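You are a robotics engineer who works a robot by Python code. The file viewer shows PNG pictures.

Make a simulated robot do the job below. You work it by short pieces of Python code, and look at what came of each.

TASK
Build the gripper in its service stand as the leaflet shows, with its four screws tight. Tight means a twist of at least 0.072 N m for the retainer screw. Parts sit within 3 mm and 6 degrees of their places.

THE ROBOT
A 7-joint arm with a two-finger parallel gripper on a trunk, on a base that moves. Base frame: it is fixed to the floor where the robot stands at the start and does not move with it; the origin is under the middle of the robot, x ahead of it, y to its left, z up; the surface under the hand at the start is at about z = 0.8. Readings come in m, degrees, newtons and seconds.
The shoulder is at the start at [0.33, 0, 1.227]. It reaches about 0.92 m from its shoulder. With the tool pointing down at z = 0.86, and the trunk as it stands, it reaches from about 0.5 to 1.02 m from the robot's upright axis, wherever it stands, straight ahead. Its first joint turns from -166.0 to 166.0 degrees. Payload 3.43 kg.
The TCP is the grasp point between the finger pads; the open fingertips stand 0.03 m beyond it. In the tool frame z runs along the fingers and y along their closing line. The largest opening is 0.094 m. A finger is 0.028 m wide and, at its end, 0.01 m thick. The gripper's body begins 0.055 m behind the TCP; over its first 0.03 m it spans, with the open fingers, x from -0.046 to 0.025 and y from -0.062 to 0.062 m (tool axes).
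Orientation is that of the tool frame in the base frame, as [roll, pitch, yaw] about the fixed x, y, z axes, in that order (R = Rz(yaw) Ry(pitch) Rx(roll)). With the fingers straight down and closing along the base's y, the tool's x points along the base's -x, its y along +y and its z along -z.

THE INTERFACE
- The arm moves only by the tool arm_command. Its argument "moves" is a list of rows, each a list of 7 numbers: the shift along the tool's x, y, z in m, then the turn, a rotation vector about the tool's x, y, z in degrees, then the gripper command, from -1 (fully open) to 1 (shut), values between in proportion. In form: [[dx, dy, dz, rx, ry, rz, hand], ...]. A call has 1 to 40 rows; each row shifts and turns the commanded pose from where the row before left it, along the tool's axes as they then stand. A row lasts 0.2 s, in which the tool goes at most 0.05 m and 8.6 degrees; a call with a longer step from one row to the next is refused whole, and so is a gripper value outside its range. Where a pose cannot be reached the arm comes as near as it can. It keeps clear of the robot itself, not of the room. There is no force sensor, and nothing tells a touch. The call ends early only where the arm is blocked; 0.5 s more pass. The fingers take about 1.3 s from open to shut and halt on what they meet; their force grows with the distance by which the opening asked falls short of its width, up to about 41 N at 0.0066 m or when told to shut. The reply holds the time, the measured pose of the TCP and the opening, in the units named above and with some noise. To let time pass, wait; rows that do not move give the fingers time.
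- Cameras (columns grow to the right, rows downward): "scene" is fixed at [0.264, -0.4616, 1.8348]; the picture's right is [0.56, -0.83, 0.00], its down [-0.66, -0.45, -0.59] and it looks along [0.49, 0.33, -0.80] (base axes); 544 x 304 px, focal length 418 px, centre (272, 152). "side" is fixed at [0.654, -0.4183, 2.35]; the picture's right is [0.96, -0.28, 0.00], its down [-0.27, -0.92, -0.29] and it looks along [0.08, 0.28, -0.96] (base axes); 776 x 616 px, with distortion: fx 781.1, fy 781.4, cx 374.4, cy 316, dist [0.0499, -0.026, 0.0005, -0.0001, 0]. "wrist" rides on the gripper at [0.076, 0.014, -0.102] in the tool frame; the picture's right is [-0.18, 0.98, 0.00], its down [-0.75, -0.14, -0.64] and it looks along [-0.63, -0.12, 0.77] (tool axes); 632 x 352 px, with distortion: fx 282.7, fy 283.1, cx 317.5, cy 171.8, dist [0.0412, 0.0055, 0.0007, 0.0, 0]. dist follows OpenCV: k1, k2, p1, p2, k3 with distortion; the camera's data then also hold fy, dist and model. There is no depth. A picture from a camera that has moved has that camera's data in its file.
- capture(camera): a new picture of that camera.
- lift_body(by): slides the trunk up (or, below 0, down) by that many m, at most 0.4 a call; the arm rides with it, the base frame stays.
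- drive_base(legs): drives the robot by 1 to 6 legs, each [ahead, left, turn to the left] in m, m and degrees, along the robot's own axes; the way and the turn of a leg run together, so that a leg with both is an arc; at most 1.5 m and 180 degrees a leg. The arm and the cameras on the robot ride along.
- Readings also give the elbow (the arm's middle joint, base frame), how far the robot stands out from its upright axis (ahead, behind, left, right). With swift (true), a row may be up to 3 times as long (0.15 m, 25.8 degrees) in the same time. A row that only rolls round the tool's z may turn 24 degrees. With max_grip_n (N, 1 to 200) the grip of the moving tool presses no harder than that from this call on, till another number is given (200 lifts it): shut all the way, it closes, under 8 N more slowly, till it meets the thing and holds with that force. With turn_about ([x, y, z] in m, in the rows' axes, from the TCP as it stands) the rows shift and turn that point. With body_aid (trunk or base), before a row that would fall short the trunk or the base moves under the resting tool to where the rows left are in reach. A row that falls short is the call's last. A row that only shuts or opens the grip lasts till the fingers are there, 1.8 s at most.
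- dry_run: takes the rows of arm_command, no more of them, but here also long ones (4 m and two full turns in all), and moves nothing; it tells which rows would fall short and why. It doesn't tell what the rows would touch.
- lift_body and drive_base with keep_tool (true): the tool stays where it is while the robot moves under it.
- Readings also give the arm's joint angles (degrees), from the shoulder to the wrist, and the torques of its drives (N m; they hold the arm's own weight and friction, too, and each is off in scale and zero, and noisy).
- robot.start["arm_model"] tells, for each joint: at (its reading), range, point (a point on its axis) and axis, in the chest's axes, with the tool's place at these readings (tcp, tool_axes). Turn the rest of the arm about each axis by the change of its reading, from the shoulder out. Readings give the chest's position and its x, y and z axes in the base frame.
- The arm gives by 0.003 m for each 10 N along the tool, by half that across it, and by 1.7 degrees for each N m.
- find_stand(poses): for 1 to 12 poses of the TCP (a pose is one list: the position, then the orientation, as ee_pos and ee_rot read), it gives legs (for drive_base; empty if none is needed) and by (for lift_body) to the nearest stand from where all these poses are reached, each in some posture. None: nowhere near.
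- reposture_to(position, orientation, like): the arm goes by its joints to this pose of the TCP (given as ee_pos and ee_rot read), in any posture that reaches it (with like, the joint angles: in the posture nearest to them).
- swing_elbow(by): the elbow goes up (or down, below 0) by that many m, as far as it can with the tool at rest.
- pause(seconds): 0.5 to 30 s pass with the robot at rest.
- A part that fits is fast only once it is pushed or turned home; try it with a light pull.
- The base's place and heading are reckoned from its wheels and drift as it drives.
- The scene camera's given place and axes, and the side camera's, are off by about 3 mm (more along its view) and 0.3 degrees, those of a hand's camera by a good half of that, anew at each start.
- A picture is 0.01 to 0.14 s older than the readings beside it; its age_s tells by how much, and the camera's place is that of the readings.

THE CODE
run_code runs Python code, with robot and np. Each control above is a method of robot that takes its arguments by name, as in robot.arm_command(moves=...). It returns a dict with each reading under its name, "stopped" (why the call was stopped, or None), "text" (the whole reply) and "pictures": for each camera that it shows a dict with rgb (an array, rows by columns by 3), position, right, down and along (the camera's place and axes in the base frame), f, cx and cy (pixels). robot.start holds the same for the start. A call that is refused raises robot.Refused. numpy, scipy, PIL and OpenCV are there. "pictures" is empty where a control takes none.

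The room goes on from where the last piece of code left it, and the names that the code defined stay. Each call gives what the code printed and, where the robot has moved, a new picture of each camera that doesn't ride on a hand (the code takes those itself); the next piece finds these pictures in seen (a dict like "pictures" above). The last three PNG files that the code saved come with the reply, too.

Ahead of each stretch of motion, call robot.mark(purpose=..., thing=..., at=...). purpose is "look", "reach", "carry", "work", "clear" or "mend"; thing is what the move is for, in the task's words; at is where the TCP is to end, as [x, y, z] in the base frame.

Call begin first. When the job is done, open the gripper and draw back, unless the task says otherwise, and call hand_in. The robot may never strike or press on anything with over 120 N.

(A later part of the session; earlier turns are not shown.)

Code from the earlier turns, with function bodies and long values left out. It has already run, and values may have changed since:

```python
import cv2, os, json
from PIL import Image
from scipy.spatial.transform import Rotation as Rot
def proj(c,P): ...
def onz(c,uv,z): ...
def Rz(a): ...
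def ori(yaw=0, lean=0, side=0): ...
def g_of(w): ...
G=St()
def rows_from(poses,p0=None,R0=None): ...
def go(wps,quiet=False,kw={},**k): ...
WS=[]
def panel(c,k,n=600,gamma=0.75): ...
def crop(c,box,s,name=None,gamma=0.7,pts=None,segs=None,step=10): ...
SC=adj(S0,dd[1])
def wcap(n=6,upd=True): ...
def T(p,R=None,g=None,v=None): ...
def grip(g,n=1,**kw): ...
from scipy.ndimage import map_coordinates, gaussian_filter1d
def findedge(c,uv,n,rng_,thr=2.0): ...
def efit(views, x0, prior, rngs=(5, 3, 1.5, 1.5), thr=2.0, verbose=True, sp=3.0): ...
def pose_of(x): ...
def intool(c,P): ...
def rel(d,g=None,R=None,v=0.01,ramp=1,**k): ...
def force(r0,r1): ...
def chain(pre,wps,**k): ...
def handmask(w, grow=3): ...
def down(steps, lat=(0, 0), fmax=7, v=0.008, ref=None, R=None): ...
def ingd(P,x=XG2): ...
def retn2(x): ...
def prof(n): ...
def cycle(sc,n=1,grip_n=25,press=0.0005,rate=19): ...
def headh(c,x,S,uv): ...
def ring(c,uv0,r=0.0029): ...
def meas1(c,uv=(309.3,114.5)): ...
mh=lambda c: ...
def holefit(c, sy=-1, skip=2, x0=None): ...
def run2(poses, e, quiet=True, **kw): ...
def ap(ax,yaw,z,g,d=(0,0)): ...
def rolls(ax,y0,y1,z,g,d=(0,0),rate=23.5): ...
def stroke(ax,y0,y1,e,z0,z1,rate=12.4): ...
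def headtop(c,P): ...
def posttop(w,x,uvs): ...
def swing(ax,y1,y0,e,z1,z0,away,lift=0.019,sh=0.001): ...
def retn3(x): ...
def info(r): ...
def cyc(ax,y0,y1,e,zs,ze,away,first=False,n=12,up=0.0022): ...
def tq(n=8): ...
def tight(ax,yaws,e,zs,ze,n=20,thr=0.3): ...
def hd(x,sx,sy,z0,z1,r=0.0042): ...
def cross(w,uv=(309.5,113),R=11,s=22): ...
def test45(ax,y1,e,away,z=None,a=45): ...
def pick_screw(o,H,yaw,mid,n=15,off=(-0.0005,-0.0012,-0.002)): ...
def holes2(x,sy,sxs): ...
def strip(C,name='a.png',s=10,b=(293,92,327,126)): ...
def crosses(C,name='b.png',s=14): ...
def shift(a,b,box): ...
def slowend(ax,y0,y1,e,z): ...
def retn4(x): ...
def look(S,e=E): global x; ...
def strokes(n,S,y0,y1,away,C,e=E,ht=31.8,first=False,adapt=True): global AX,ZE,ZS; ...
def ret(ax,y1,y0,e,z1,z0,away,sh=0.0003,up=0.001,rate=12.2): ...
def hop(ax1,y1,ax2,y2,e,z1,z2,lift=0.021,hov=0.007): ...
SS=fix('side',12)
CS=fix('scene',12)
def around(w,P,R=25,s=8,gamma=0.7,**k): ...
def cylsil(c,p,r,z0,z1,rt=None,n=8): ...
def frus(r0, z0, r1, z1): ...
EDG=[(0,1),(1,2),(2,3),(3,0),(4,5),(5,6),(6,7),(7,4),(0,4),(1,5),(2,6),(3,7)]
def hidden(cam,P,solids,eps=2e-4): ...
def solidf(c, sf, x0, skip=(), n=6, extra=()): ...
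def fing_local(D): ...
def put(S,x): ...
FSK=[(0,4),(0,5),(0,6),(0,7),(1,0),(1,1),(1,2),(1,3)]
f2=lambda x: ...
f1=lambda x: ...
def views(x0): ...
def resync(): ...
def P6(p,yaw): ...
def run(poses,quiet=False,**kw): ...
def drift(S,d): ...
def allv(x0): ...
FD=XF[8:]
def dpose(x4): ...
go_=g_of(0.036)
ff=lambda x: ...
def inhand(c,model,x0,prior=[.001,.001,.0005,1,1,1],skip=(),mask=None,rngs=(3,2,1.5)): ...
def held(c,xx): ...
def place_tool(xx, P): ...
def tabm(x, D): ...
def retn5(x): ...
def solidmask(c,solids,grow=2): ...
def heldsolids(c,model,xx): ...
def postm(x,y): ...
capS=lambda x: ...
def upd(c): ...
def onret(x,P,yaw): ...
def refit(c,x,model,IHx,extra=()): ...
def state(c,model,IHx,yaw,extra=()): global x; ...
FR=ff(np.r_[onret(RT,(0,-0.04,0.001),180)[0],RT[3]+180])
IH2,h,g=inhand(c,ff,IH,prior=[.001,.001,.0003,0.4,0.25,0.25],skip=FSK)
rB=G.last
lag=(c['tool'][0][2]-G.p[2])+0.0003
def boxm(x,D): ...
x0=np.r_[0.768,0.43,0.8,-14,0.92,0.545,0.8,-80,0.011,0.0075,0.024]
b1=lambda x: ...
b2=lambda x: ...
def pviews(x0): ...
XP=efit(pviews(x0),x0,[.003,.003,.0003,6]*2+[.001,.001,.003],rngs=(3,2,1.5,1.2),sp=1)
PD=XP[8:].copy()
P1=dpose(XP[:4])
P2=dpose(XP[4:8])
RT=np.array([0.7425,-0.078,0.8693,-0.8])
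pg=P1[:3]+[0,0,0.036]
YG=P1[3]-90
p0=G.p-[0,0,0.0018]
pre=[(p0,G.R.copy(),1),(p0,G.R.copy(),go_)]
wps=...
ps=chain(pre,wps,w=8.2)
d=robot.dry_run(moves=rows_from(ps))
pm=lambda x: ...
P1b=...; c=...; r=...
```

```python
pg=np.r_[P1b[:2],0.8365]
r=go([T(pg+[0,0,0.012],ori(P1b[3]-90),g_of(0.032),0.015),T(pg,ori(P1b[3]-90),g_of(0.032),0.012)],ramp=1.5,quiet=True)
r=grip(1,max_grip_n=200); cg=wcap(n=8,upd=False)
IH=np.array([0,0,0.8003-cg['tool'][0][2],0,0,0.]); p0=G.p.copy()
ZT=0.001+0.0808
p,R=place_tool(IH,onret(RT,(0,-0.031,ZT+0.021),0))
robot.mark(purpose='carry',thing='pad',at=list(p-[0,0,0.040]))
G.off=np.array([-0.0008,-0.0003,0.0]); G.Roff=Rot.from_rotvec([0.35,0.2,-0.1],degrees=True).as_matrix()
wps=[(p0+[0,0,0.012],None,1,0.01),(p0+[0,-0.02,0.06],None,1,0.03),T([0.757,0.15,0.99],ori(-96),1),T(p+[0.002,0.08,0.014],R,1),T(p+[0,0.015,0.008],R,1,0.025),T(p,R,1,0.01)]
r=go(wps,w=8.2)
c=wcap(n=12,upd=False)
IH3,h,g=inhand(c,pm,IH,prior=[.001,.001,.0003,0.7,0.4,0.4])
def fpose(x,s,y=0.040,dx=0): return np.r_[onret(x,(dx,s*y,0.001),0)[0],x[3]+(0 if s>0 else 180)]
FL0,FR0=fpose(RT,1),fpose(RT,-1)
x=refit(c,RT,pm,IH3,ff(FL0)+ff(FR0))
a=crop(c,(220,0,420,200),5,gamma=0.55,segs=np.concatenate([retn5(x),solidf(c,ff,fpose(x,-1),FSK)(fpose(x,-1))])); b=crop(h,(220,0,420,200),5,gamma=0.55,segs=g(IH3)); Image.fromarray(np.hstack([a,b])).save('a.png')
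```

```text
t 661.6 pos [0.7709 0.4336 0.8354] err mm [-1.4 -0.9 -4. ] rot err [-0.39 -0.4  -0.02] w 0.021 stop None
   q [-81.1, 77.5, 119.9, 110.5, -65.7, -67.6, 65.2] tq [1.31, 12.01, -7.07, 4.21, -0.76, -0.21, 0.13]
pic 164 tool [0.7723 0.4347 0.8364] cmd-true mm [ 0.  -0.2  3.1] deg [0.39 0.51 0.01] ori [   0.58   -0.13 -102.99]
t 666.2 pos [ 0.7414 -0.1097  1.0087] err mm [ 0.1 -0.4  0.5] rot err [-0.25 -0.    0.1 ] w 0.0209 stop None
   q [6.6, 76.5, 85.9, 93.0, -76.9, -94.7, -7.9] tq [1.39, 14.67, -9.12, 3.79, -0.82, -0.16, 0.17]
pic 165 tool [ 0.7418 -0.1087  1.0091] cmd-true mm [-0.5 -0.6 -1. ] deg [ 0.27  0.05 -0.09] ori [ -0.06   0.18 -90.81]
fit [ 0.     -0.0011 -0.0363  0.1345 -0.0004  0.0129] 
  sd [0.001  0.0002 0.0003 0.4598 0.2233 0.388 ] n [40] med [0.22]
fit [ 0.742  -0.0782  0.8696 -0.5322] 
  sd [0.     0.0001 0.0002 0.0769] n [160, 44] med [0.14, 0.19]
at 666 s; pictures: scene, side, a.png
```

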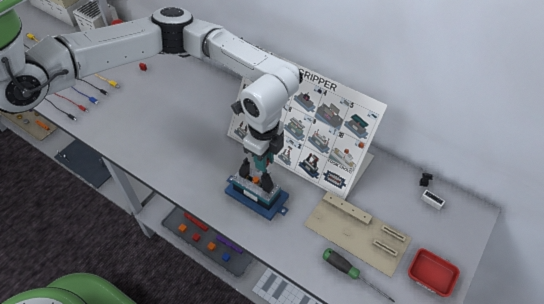

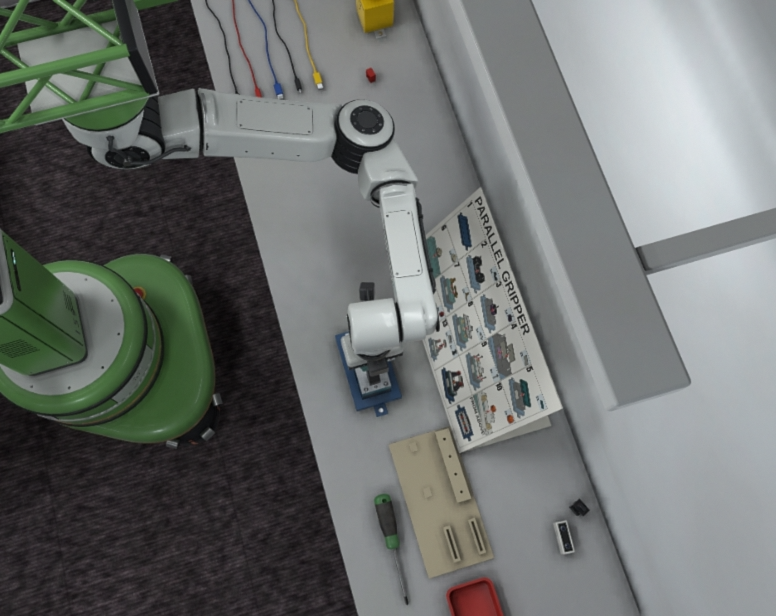

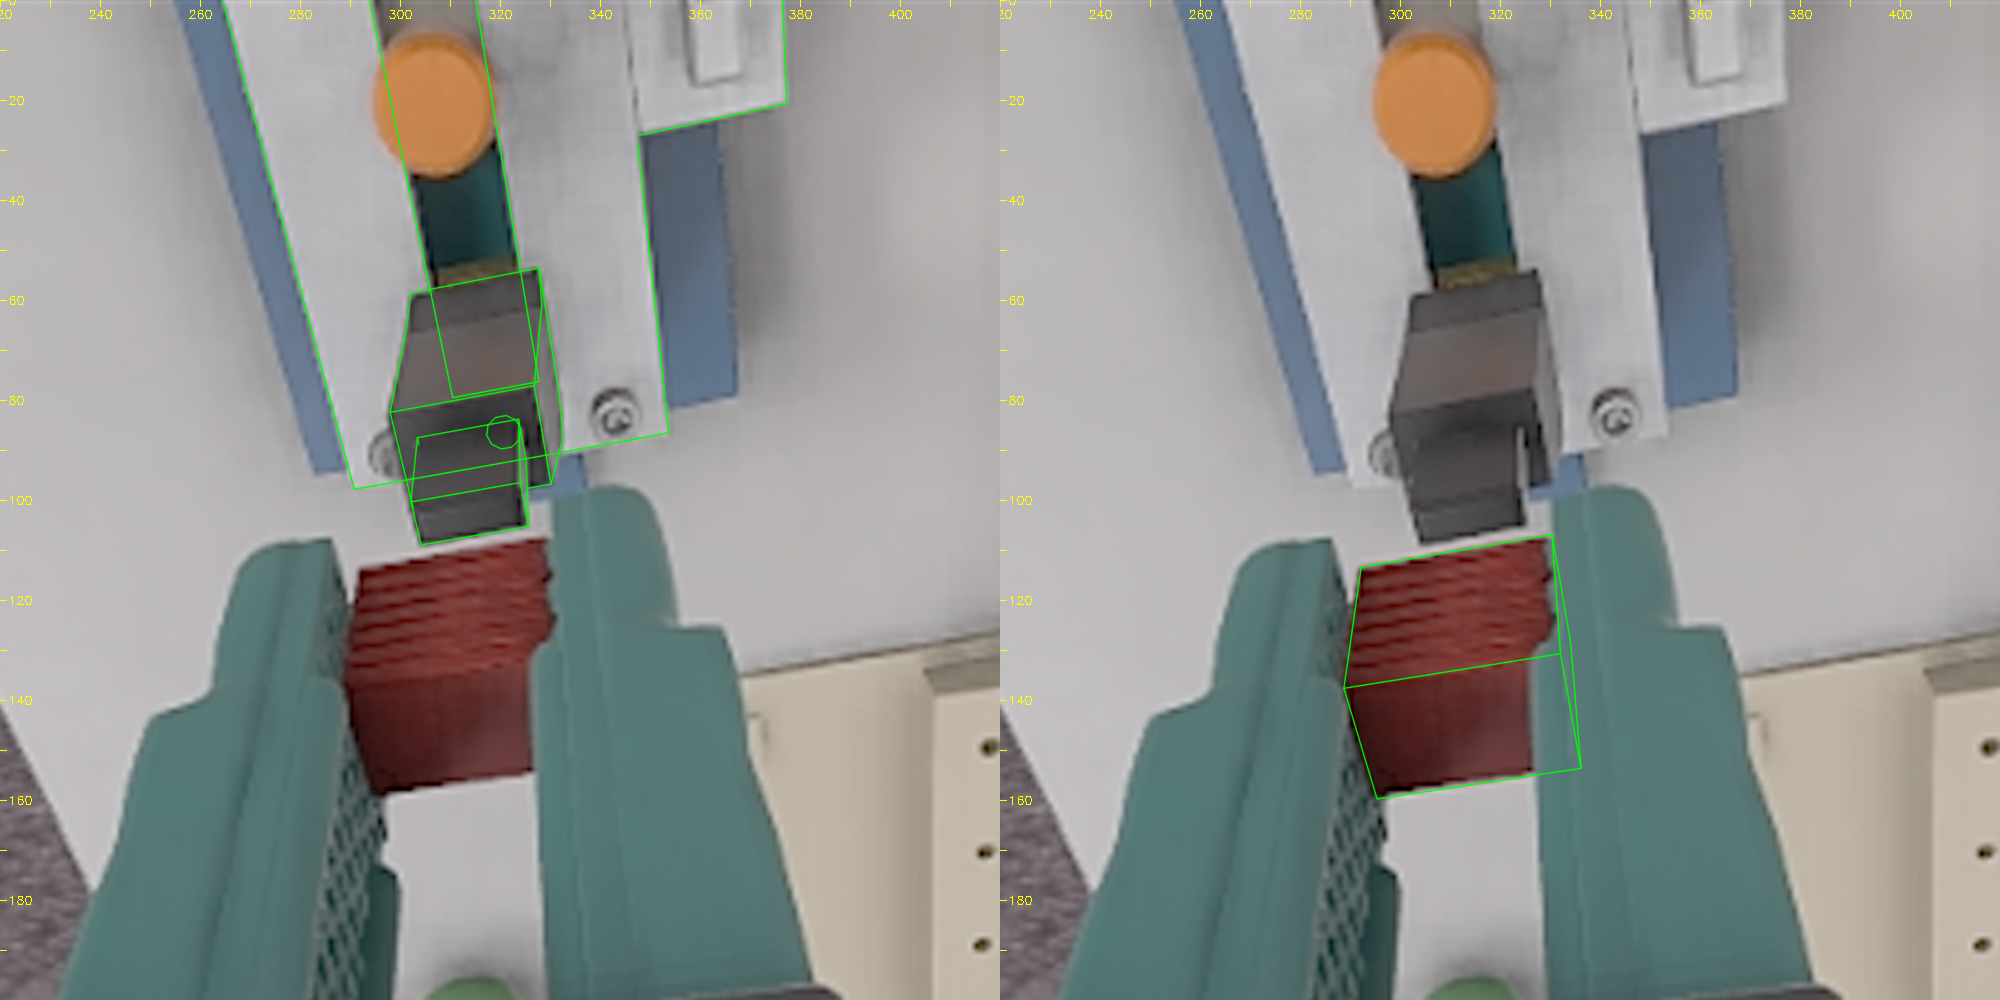

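```python
def tenon(c,x,s,IHx):
    x0=np.r_[fpose(x,s),0,0]; mk=handmask(c['width'],1)*solidmask(c,heldsolids(c,pm,IHx),1)
    g=solidf(c,ff,x0,FSK); xf=efit([(c,g,mk)],x0,[.001,.001,.0002,0.7,0.5,0.5],rngs=(2.5,1.5,1.2),sp=1.5)
    p,R=pose_of(xf); t=p+R@[0,FD[7],FD[4]]; print('tenon top in ret',ingd(t,x)*1000,'base',ingd(p,x)*1000); return t,xf,g
t,xf,g=tenon(c,x,-1,IH3)
hb=held(c,IH3); print('held base in ret',ingd(hb[0],x)*1000)
upd(c); yaw=0.5*((xf[3]-180)+x[3])
p,R=place_tool(IH3,(t+[0,0,0.002],Rz(yaw))); print((p-c['tool'][0])*1000)
crop(c,(280,45,350,120),10,'b.png',gamma=0.55,segs=g(xf))
rA=G.last
r=go([T(p+[0,0,0.010],R,1,0.008),T(p,R,1,0.008)],ramp=1,quiet=True); print(force(rA,r))
F=down([0.005,0.007],fmax=4,v=0.005)
c=wcap(n=10,upd=False); state(c,pm,IH3,0,ff(FL0)+ff(FR0))
crop(c,(240,0,400,200),5,'a.png',gamma=0.6,segs=retn5(x))
```

```text
fit [  0.7418  -0.1183   0.8708 179.9279   0.0493   0.2106] 
  sd [0.0001 0.0001 0.0002 0.2665 0.0864 0.0787] n [162] med [0.19]
tenon top in ret [ -0.2167 -31.0294  81.9719] base [  0.1533 -40.1134   1.169 ]
held base in ret [ -0.0351 -31.4903 103.2323]
[ -0.2882   0.5111 -19.2616]
[-0.9 -0.1  0.9]
down 5.0 mm  F [-0.2  0.4  4.7] lag mm [1.  1.9 2.4] w 0.0209 None
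pic 166 tool [ 0.7421 -0.108   0.9868] cmd-true mm [-1.1 -0.8 -2.9] deg [ 0.44 -0.2   0.18] ori [ -0.32   0.06 -90.7 ]
fit [ 0.7426 -0.0785  0.8687 -0.3623] 
  sd [0.     0.0001 0.0002 0.0694] n [162, 55] med [0.17, 0.24]
held base in ret [ -0.4036 -30.7068  81.8655] [-0.1666  0.2499 -0.2081]
at 668 s; pictures: scene, side, b.png, a.png
```

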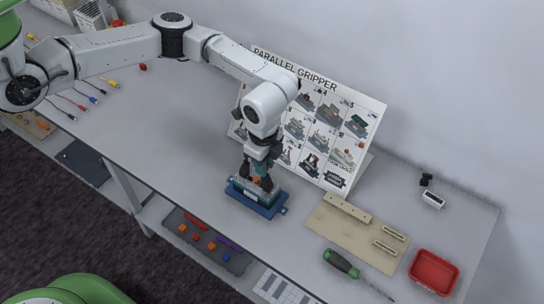

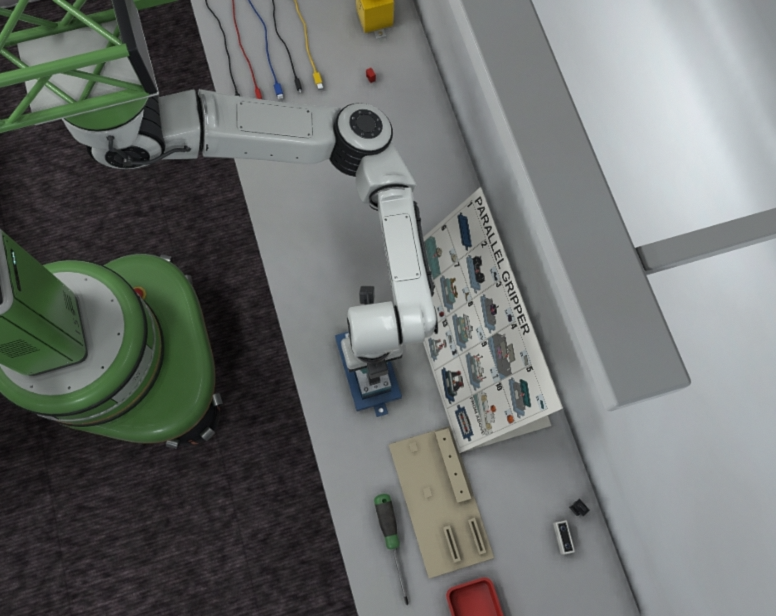

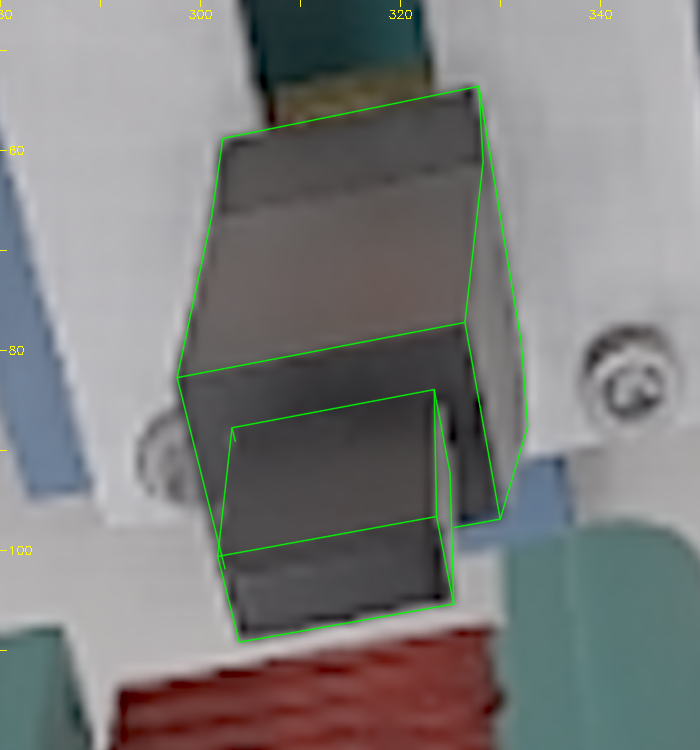

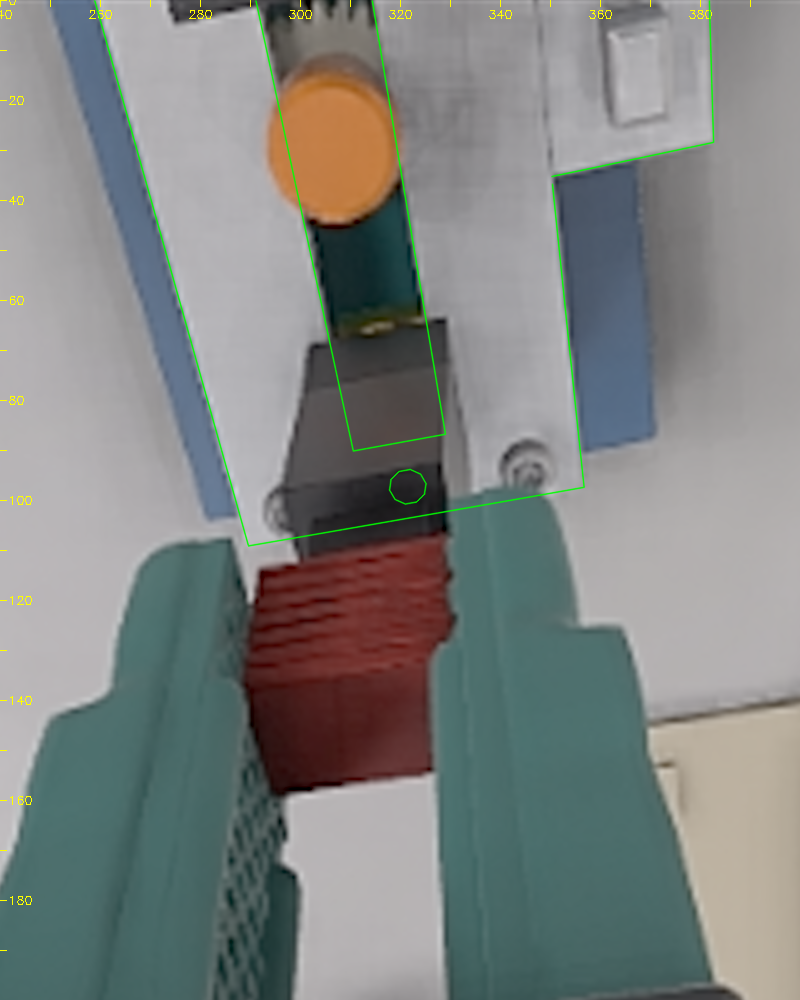

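```python
import inspect
c=wcap(8,upd=False)
from PIL import Image
print(FD,PD)
Image.fromarray(np.clip(c['rgb'],0,255).astype(np.uint8)).resize((1264,704),Image.LANCZOS).save('w.png')
pp=onret(x,(0,-0.031,0.084),0)[0]
around(c,pp,40,11,name='z.png')
print(x, G.p, G.off)
```

```text
pic 167 tool [ 0.7421 -0.108   0.9868] cmd-true mm [-1.1 -0.8 -2.9] deg [ 0.44 -0.2   0.18] ori [ -0.32   0.06 -90.7 ]
[ 0.0108  0.0108  0.0178  0.0619  0.0808 -0.016  -0.0022 -0.009   0.0029  0.0068  0.0096] [0.0106 0.0069 0.0242]
[ 0.7426 -0.0785  0.8687 -0.3623] [ 0.741  -0.1088  0.9839] [-0.0005 -0.0006 -0.001 ]
at 668 s; pictures: w.png, z.png
```

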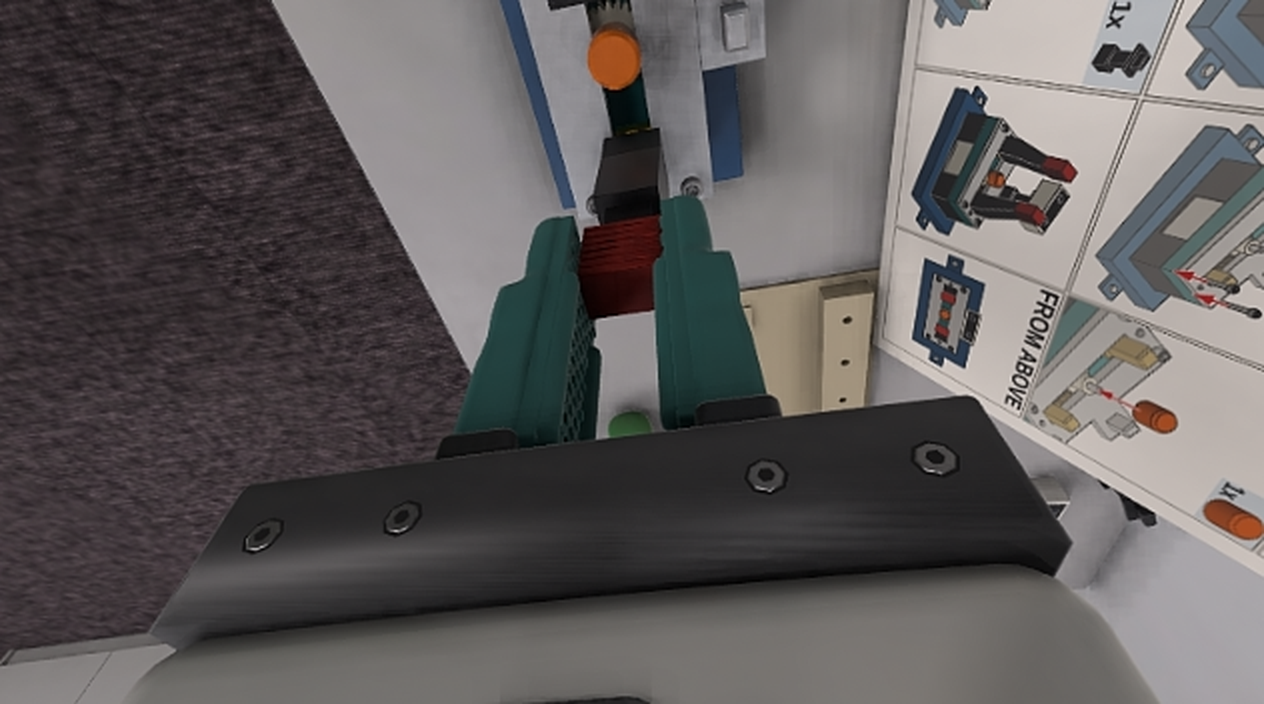

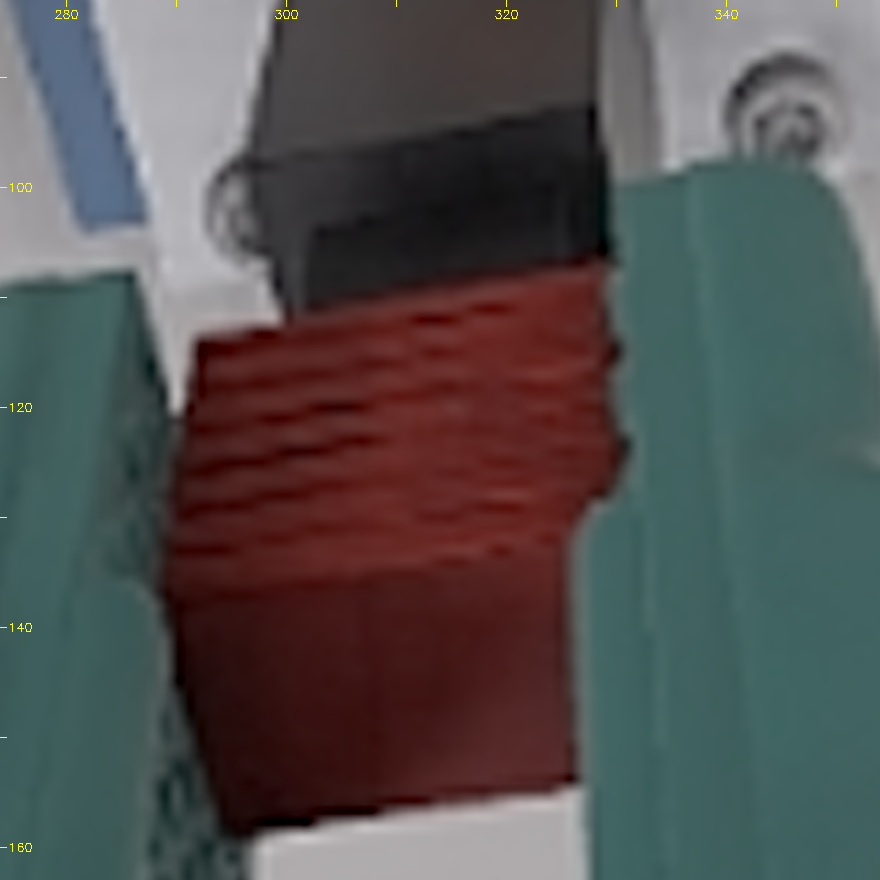

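```python
ims=[panel(WS[1],k) for k in (12,13,14)]
Image.fromarray(np.clip(np.hstack(ims),0,255).astype(np.uint8)).save('p.png')
def segs_of(S): return [(V[i],V[j]) for V in S for i,j in EDG]
out=[]
for k in (163,164,165,167):
    c_=WS[k]; print(k,c_['tool'][0],c_['width'])
    hb=held(c_,IH3)
    out.append(around(c_,pp,40,6))
Image.fromarray(np.vstack([np.hstack(out[:2]),np.hstack(out[2:])])).save('z.png')
```

```text
163 [0.7707 0.4352 0.8664] 0.0361
164 [0.7723 0.4347 0.8364] 0.021
165 [ 0.7418 -0.1087  1.0091] 0.0209
167 [ 0.7421 -0.108   0.9868] 0.0209
at 668 s; pictures: p.png, z.png
```

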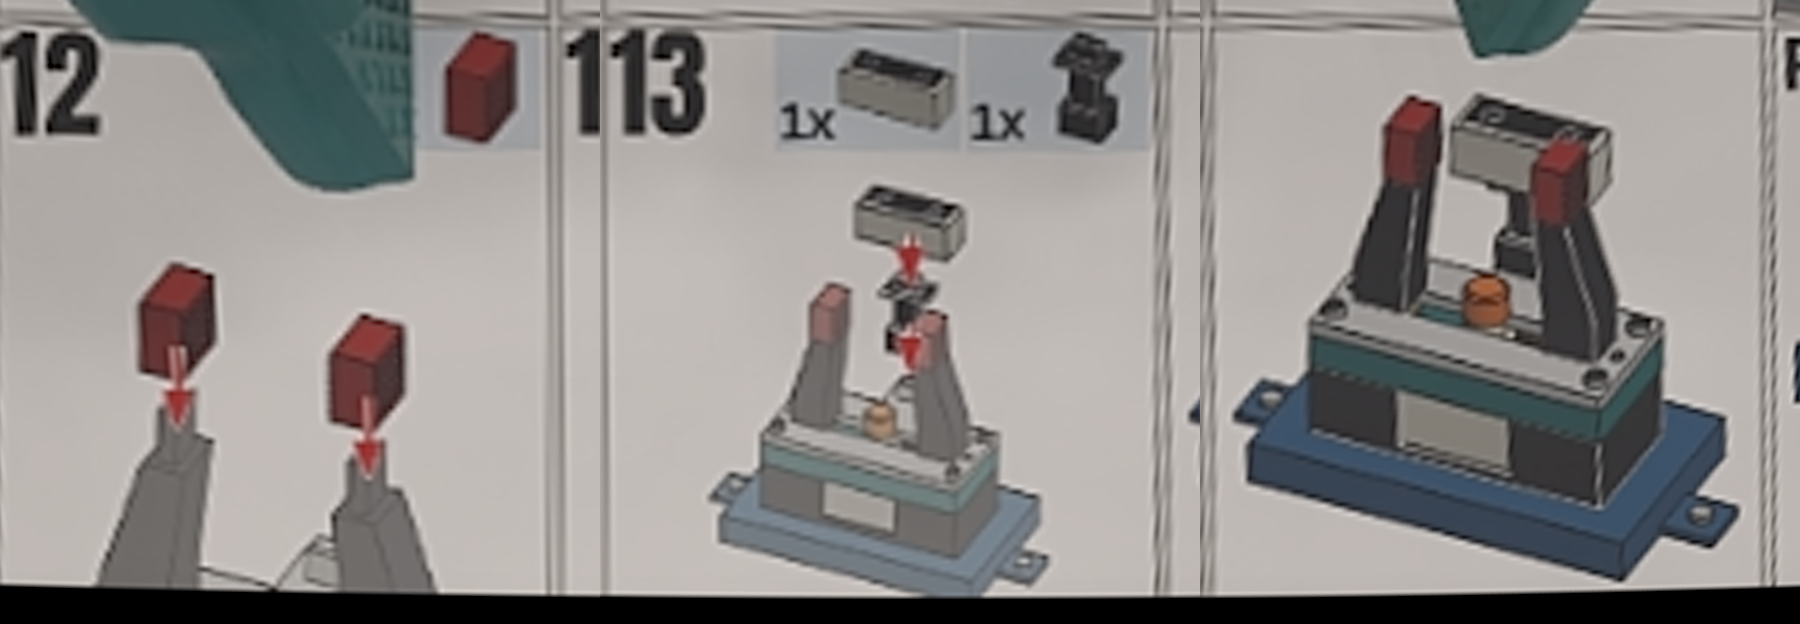

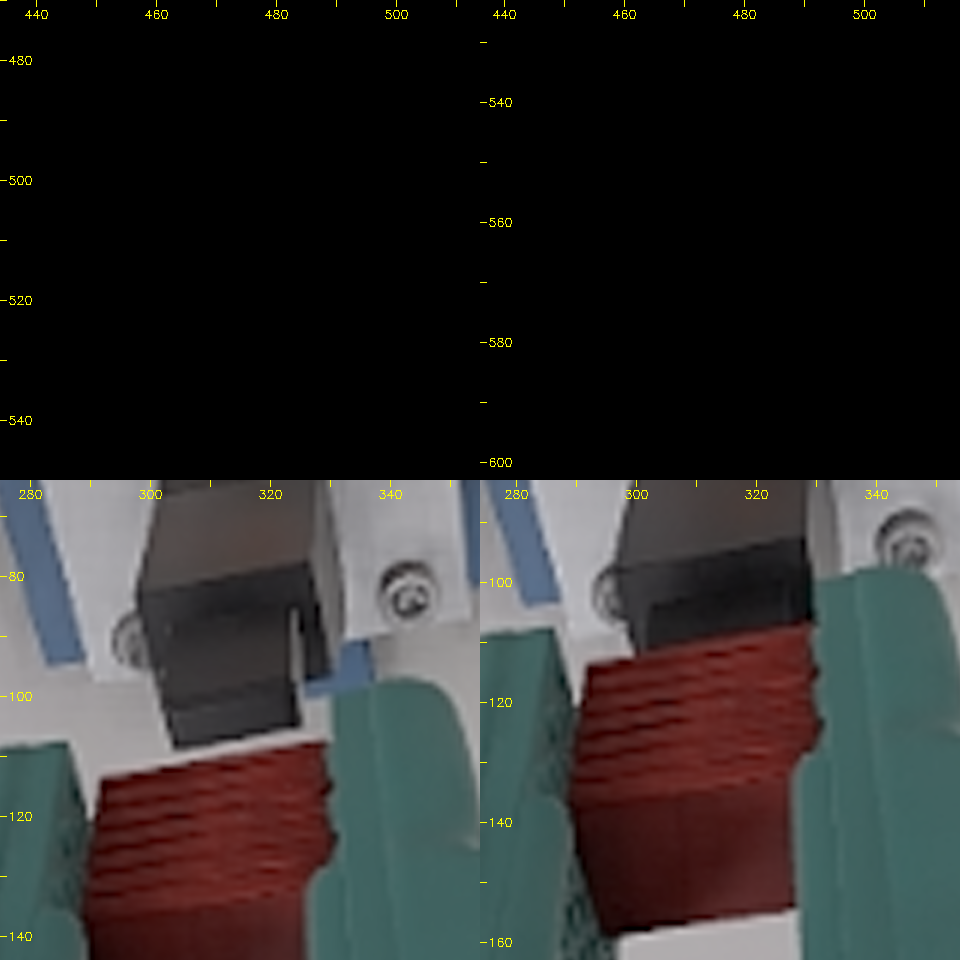

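```python
out=[]
def padsegs(c_,IH):
    p,R=held(c_,IH); V=frus((-PD[0],PD[0],-PD[1],PD[1]),0,(-PD[0],PD[0],-PD[1],PD[1]),PD[2]); V=np.array(V)@R.T+p
    return segs_of([V])
c_=WS[164]; hb=held(c_,IH3); print(hb[0])
a=around(WS[163],hb[0]+[0,0,0.012],30,10)
b=around(WS[163],hb[0]+[0,0,0.012],30,10,segs=padsegs(c_,IH3))
d=around(WS[164],hb[0]+[0,0,0.012],30,10)
e=around(WS[164],hb[0]+[0,0,0.012],30,10,segs=padsegs(c_,IH3))
Image.fromarray(np.vstack([np.hstack([a,b]),np.hstack([d,e])])).save('z.png')
t,xf,g=tenon(WS[165],x,-1,IH3)
a=around(WS[165],t,30,10); b=around(WS[165],t,30,10,segs=list(g(xf))+padsegs(WS[165],IH3))
t2,xf2,g2=tenon(WS[167],x,-1,IH3)
d=around(WS[167],t,30,10); e=around(WS[167],t,30,10,segs=segs_of(ff(xf))+padsegs(WS[167],IH3))
Image.fromarray(np.vstack([np.hstack([a,b]),np.hstack([d,e])])).save('p.png')
```

```text
[0.7724 0.4338 0.8   ]
fit [  0.7418  -0.1185   0.8698 179.9754  -0.0588   0.2379] 
  sd [0.0001 0.0001 0.0002 0.2705 0.0874 0.081 ] n [165] med [0.22]
tenon top in ret [ -0.9095 -31.1394  82.0151] base [ -0.5212 -40.0716   1.1954]
fit [  0.7424  -0.1187   0.8698 179.8834   0.2098   0.3854] 
  sd [0.0001 0.0001 0.0002 0.3031 0.0946 0.1153] n [107] med [0.23]
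tenon top in ret [ -0.47   -30.8781  81.9553] base [  0.1133 -40.1887   1.1795]
at 668 s; pictures: z.png, p.png
```

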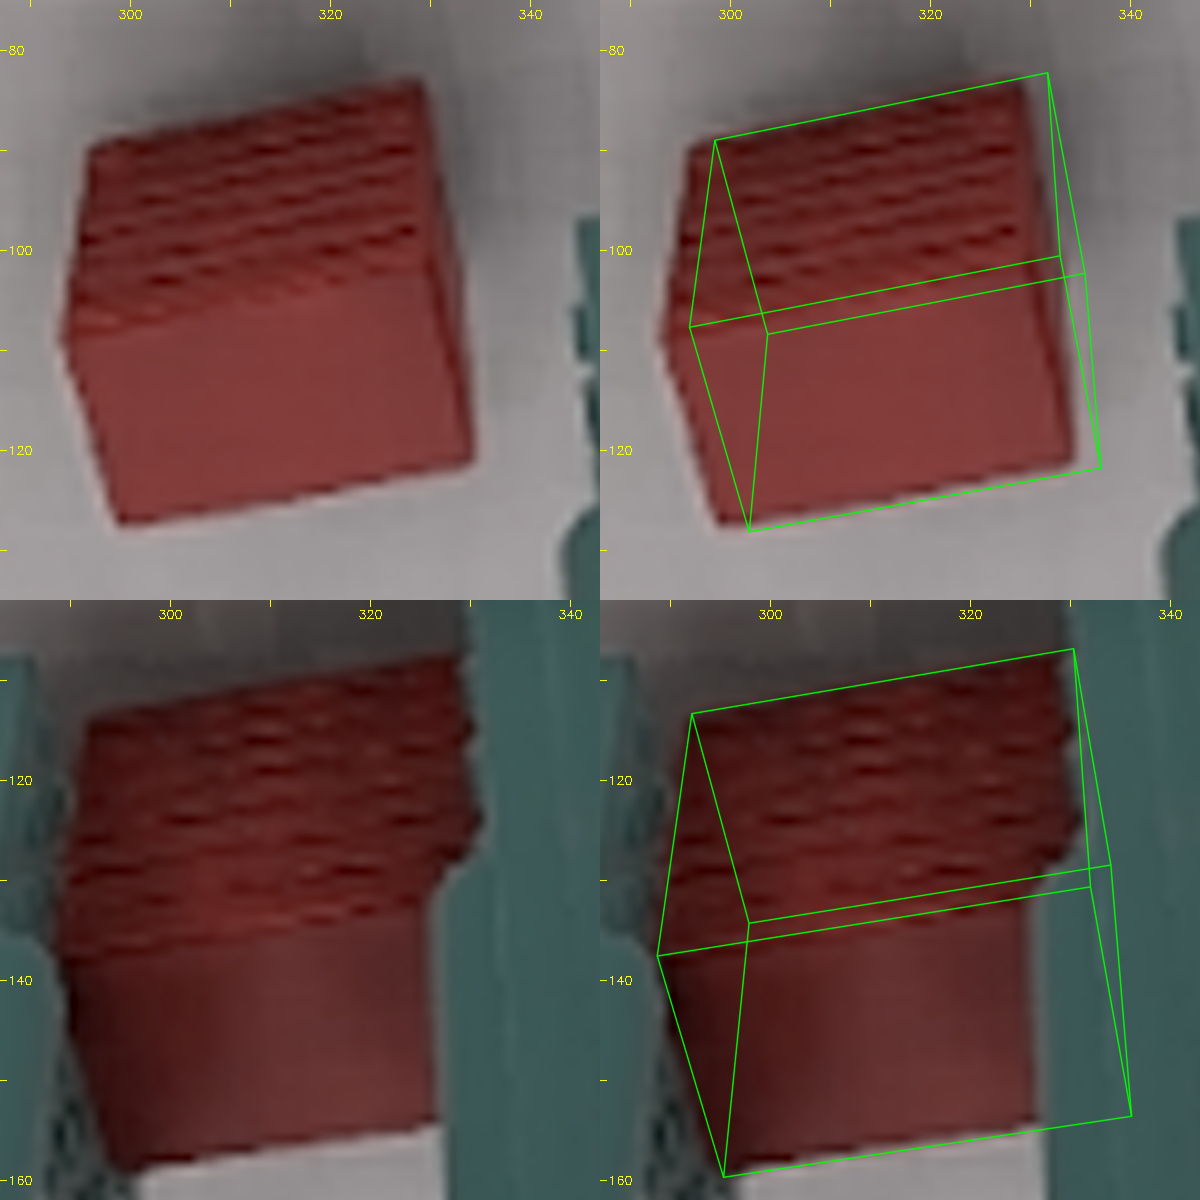

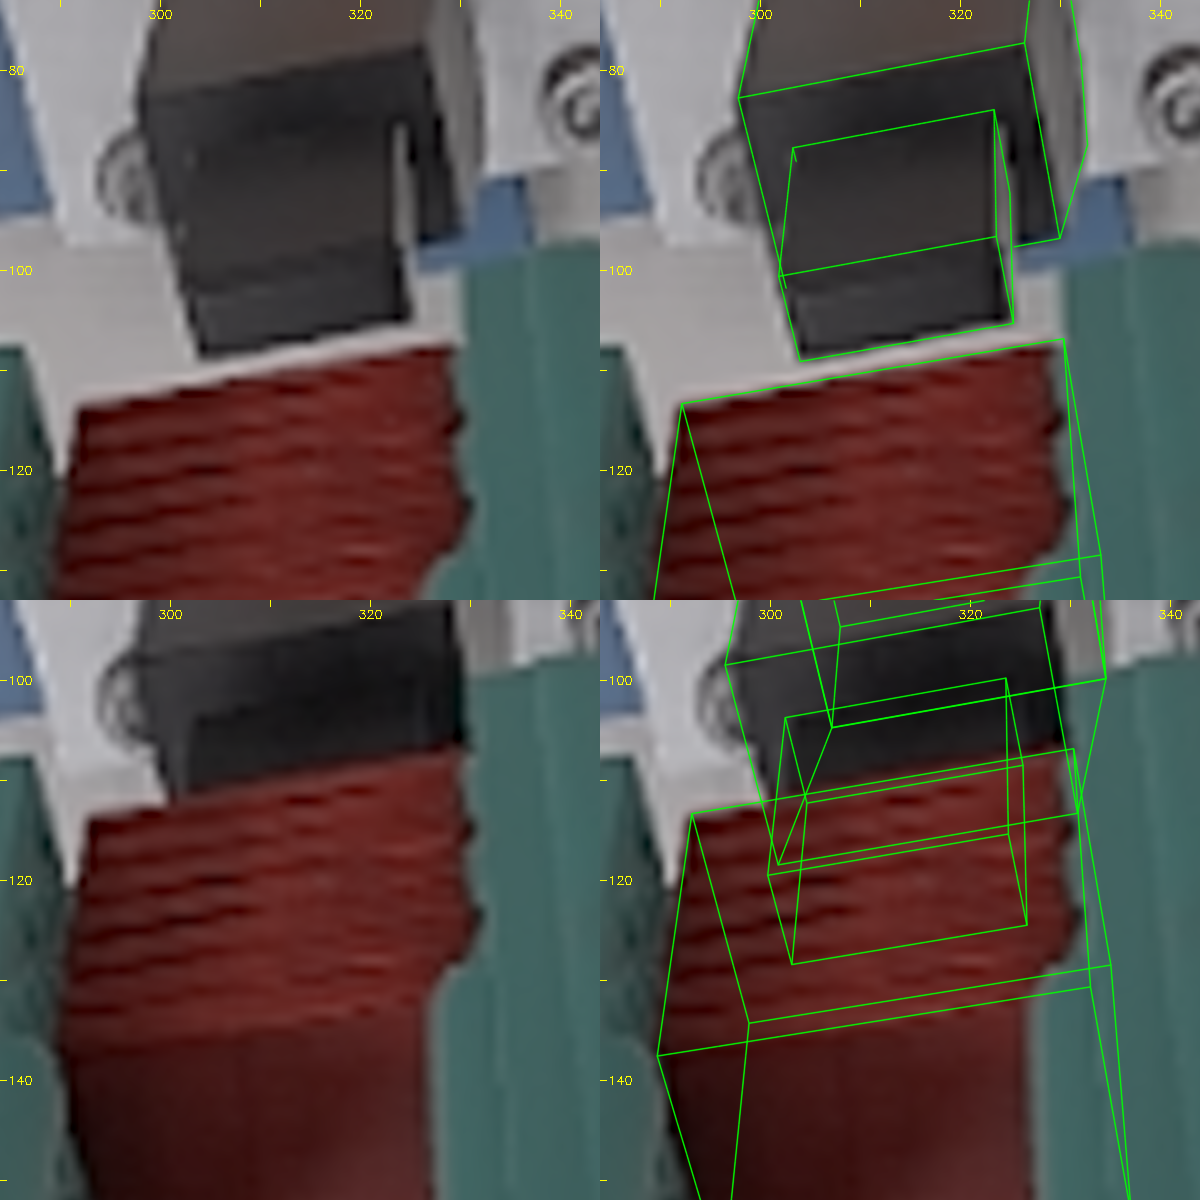

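```python
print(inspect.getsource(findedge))
# profiles across pad & tenon, in metric retainer-x, from picture 165 and 167
def prof(c_,A,B,n=200):
    P=np.linspace(A,B,n); uv=proj(c_,P)
    from scipy.ndimage import map_coordinates
    return np.stack([map_coordinates(np.asarray(c_['rgb'],float)[...,k],[uv[:,1],uv[:,0]],order=1) for k in range(3)],1)
import matplotlib
```

```text
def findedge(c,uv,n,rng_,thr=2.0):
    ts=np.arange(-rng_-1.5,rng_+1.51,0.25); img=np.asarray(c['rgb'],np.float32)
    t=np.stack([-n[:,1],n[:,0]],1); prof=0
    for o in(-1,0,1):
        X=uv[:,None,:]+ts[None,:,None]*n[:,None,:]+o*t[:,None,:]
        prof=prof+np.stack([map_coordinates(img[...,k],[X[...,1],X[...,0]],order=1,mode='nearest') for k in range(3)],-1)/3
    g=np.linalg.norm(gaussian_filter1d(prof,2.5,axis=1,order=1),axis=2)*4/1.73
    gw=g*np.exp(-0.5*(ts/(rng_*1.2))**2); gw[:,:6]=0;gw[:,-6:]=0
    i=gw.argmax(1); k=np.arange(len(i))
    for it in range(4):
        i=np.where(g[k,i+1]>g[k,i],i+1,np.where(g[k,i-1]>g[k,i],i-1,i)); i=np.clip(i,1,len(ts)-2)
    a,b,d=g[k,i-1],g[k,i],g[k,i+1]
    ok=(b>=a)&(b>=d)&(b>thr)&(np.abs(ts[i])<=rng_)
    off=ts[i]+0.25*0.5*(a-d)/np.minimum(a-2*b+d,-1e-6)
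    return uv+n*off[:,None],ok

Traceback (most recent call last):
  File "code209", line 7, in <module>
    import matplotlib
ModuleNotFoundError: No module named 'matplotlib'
at 668 s; pictures: none, as the robot has not moved
```

```python
def rect(c_,xr,y,x0,x1,z0,z1,s=30,gamma=0.6):
    # plane y=const in the retainer frame; picture x right, z up
    W=int((x1-x0)*s);H=int((z1-z0)*s)
    X,Z=np.meshgrid(x0+np.arange(W)/s,z1-np.arange(H)/s)
    P=np.stack([X,np.full_like(X,y),Z],-1).reshape(-1,3)/1000@Rz(xr[3]).T+xr[:3]
    uv=proj(c_,P).reshape(H,W,2).astype(np.float32)
    a=cv2.remap(np.asarray(c_['rgb'],np.float32),uv[...,0],uv[...,1],cv2.INTER_CUBIC)
    a=(255*(np.clip(a,0,255)/255)**gamma).astype(np.uint8).copy()
    for v in range(int(np.ceil(x0)),int(x1)+1):
        q=int((v-x0)*s); cv2.line(a,(q,0),(q,8),(255,255,0),1); cv2.line(a,(q,H-8),(q,H),(255,255,0),1)
        if v%5==0: cv2.putText(a,str(v),(q-8,22),0,0.45,(255,255,0),1)
    for v in range(int(np.ceil(z0)),int(z1)+1):
        q=int((z1-v)*s); cv2.line(a,(0,q),(8,q),(255,255,0),1)
        if v%5==0: cv2.putText(a,str(v),(10,q+4),0,0.45,(255,255,0),1)
    return a
def edge1(c_,xr,A,B,n=81):
    P=np.linspace(A,B,n)/1000@Rz(xr[3]).T+xr[:3]; pr=prof(c_,P[0],P[-1],n)
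    g=np.linalg.norm(gaussian_filter1d(pr,4,axis=0,order=1),axis=1); i=g[6:-6].argmax()+6
    w=np.clip(g-0.6*g[i],0,None)*(np.abs(np.arange(n)-i)<12); t=(w*np.arange(n)).sum()/w.sum()/(n-1)
    return np.round(np.array(A)+(np.array(B)-np.array(A))*t,2),round(g[i],1)
c7=WS[167]
a=rect(c7,x,-30.7+6.9,-14,14,72,100); b=rect(c7,x,-31+2.9,-14,14,56,84)
Image.fromarray(np.hstack([a,b])).save('z.png')
for z in (82.8,83.5,84.5,86):
    print('pad',edge1(c7,x,(-13,-23.8,z),(-9,-23.8,z)),edge1(c7,x,(8,-23.8,z),(12,-23.8,z)))
for z in (64,66,68,70,72):
    print('tenon',edge1(c7,x,(-8.5,-28.1,z),(-5,-28.1,z)),edge1(c7,x,(5,-28.1,z),(8.5,-28.1,z)))
for y in (-25,-27):
    print('shoulder',edge1(c7,x,(-12,y,63),(-8,y,63)),edge1(c7,x,(7.5,y,63),(11.5,y,63)))
```

```text
pad (array([-11.3, -23.8,  82.8]), np.float64(11.8)) (array([  9.74, -23.8 ,  82.8 ]), np.float64(3.1))
pad (array([-11.28, -23.8 ,  83.5 ]), np.float64(12.6)) (array([  9.66, -23.8 ,  83.5 ]), np.float64(4.0))
pad (array([-11.23, -23.8 ,  84.5 ]), np.float64(12.9)) (array([  9.46, -23.8 ,  84.5 ]), np.float64(3.4))
pad (array([-12.32, -23.8 ,  86.  ]), np.float64(11.9)) (array([  9.62, -23.8 ,  86.  ]), np.float64(4.2))
tenon (array([ -7.04, -28.1 ,  64.  ]), np.float64(1.6)) (array([  6.55, -28.1 ,  64.  ]), np.float64(0.3))
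tenon (array([ -7.36, -28.1 ,  66.  ]), np.float64(1.4)) (array([  7.15, -28.1 ,  66.  ]), np.float64(0.5))
tenon (array([ -7.35, -28.1 ,  68.  ]), np.float64(1.9)) (array([  7.11, -28.1 ,  68.  ]), np.float64(0.8))
tenon (array([ -7.25, -28.1 ,  70.  ]), np.float64(1.7)) (array([  7.12, -28.1 ,  70.  ]), np.float64(0.8))
tenon (array([ -8.26, -28.1 ,  72.  ]), np.float64(6.1)) (array([  7.23, -28.1 ,  72.  ]), np.float64(0.6))
shoulder (array([-10.18, -25.  ,  63.  ]), np.float64(4.5)) (array([  9.53, -25.  ,  63.  ]), np.float64(9.1))
shoulder (array([-11.68, -27.  ,  63.  ]), np.float64(6.0)) (array([  9.72, -27.  ,  63.  ]), np.float64(7.2))
at 668 s; pictures: z.png
```

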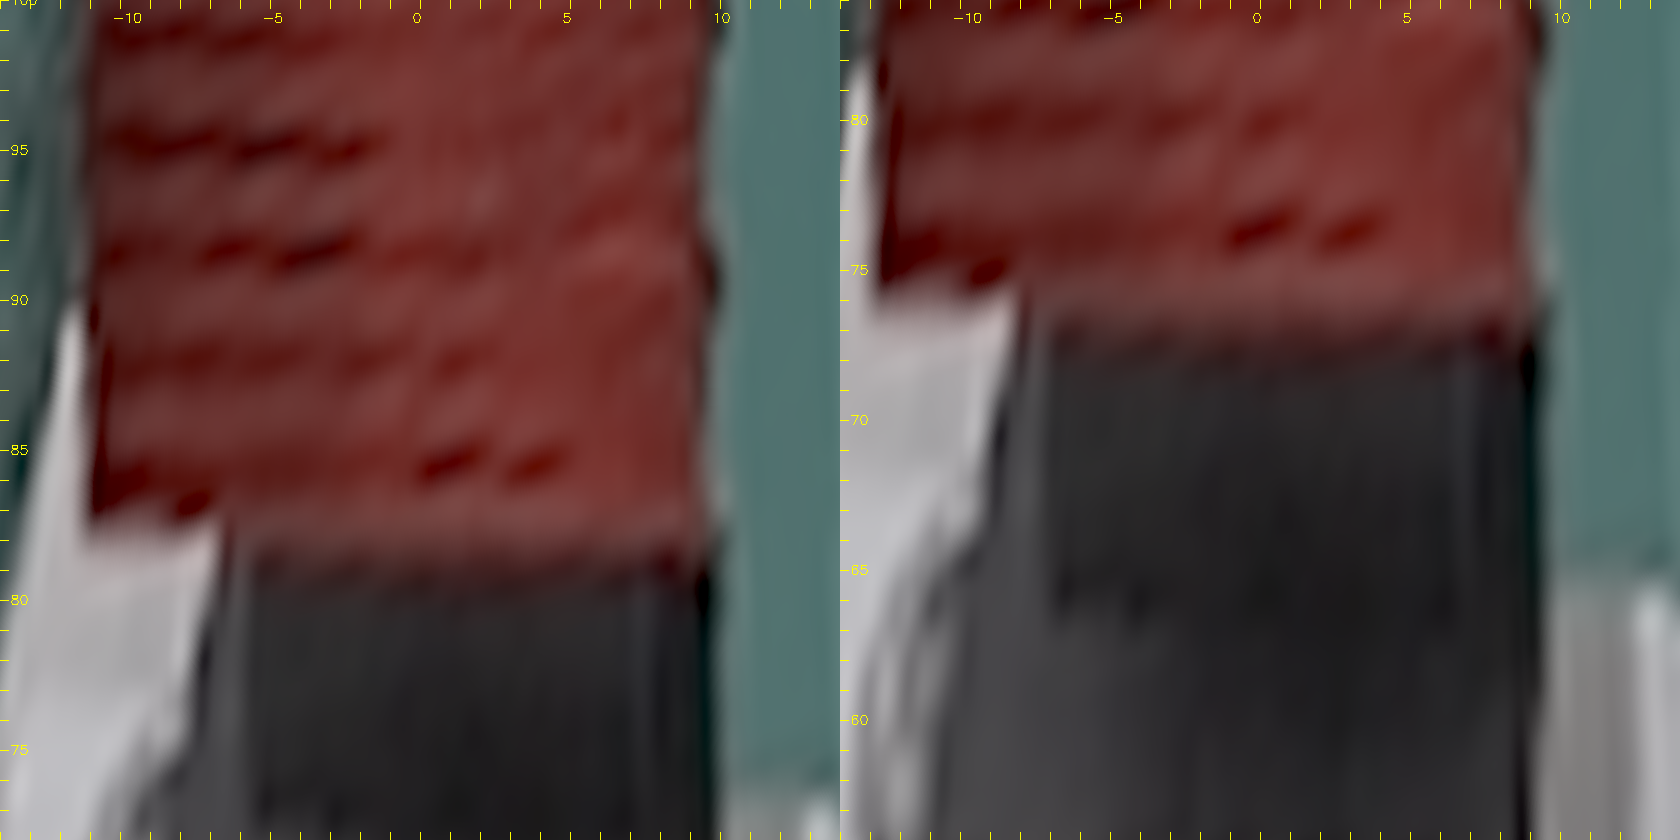

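```python
robot.mark(purpose='mend',thing='pad',at=[0.7425,-0.1085,0.968])
r_c=G.last
r=go([(G.p+[0,0,0.0022],None,None,0.008),(G.p+[0.0006,-0.0003,0.003],None,None,0.004)],ramp=1,quiet=True)
print(force(r_c,r))
c=wcap(8)
state(c,pm,IH3,0)
t2,xf2,g2=tenon(c,x,-1,IH3)
hb=ingd(held(c,IH3)[0],x)*1000
for z in (0.9,1.6,2.6):
    print('pad',edge1(c,x,(-13,hb[1]+6.9,hb[2]+z),(-9,hb[1]+6.9,hb[2]+z)),edge1(c,x,(8,hb[1]+6.9,hb[2]+z),(12,hb[1]+6.9,hb[2]+z)))
for z in (66,68,70):
    print('tenon',edge1(c,x,(-9,-28.1,z),(-6,-28.1,z)),edge1(c,x,(5,-28.1,z),(8.5,-28.1,z)))
a=rect(c,x,hb[1]+6.9,-14,14,72,100); b=rect(c,x,-31+2.9,-14,14,56,84)
Image.fromarray(np.hstack([a,b])).save('z.png')
```

```text
[ 0.2 -0.3 -6.5]
pic 168 tool [ 0.7429 -0.1082  0.9861] cmd-true mm [-1.3 -0.8  0.8] deg [ 0.24 -0.01  0.14] ori [ -0.01   0.06 -90.66]
fit [ 0.7428 -0.0787  0.8682 -0.4016] 
  sd [0.     0.0001 0.0002 0.0653] n [182, 55] med [0.13, 0.32]
held base in ret [  0.3056 -30.617   81.5408] [ 0.0303  0.0613 -0.1272]
fit [  0.7425  -0.1182   0.8694 179.4799   0.1548   0.2153] 
  sd [0.0001 0.0001 0.0002 0.3042 0.0966 0.109 ] n [110] med [0.22]
tenon top in ret [ -0.3338 -30.3041  81.9237] base [ -0.0493 -39.5403   1.1378]
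pad (array([-10.6 , -23.72,  82.44]), np.float64(11.4)) (array([ 10.44, -23.72,  82.44]), np.float64(3.7))
pad (array([-10.57, -23.72,  83.14]), np.float64(12.1)) (array([ 10.39, -23.72,  83.14]), np.float64(3.8))
pad (array([-12.07, -23.72,  84.14]), np.float64(12.4)) (array([ 10.17, -23.72,  84.14]), np.float64(3.3))
tenon (array([ -7.33, -28.1 ,  66.  ]), np.float64(1.1)) (array([  7.26, -28.1 ,  66.  ]), np.float64(6.2))
tenon (array([ -8.84, -28.1 ,  68.  ]), np.float64(1.8)) (array([  7.25, -28.1 ,  68.  ]), np.float64(9.5))
tenon (array([ -8.79, -28.1 ,  70.  ]), np.float64(6.7)) (array([  7.24, -28.1 ,  70.  ]), np.float64(10.2))
at 669 s; pictures: scene, side, z.png
```

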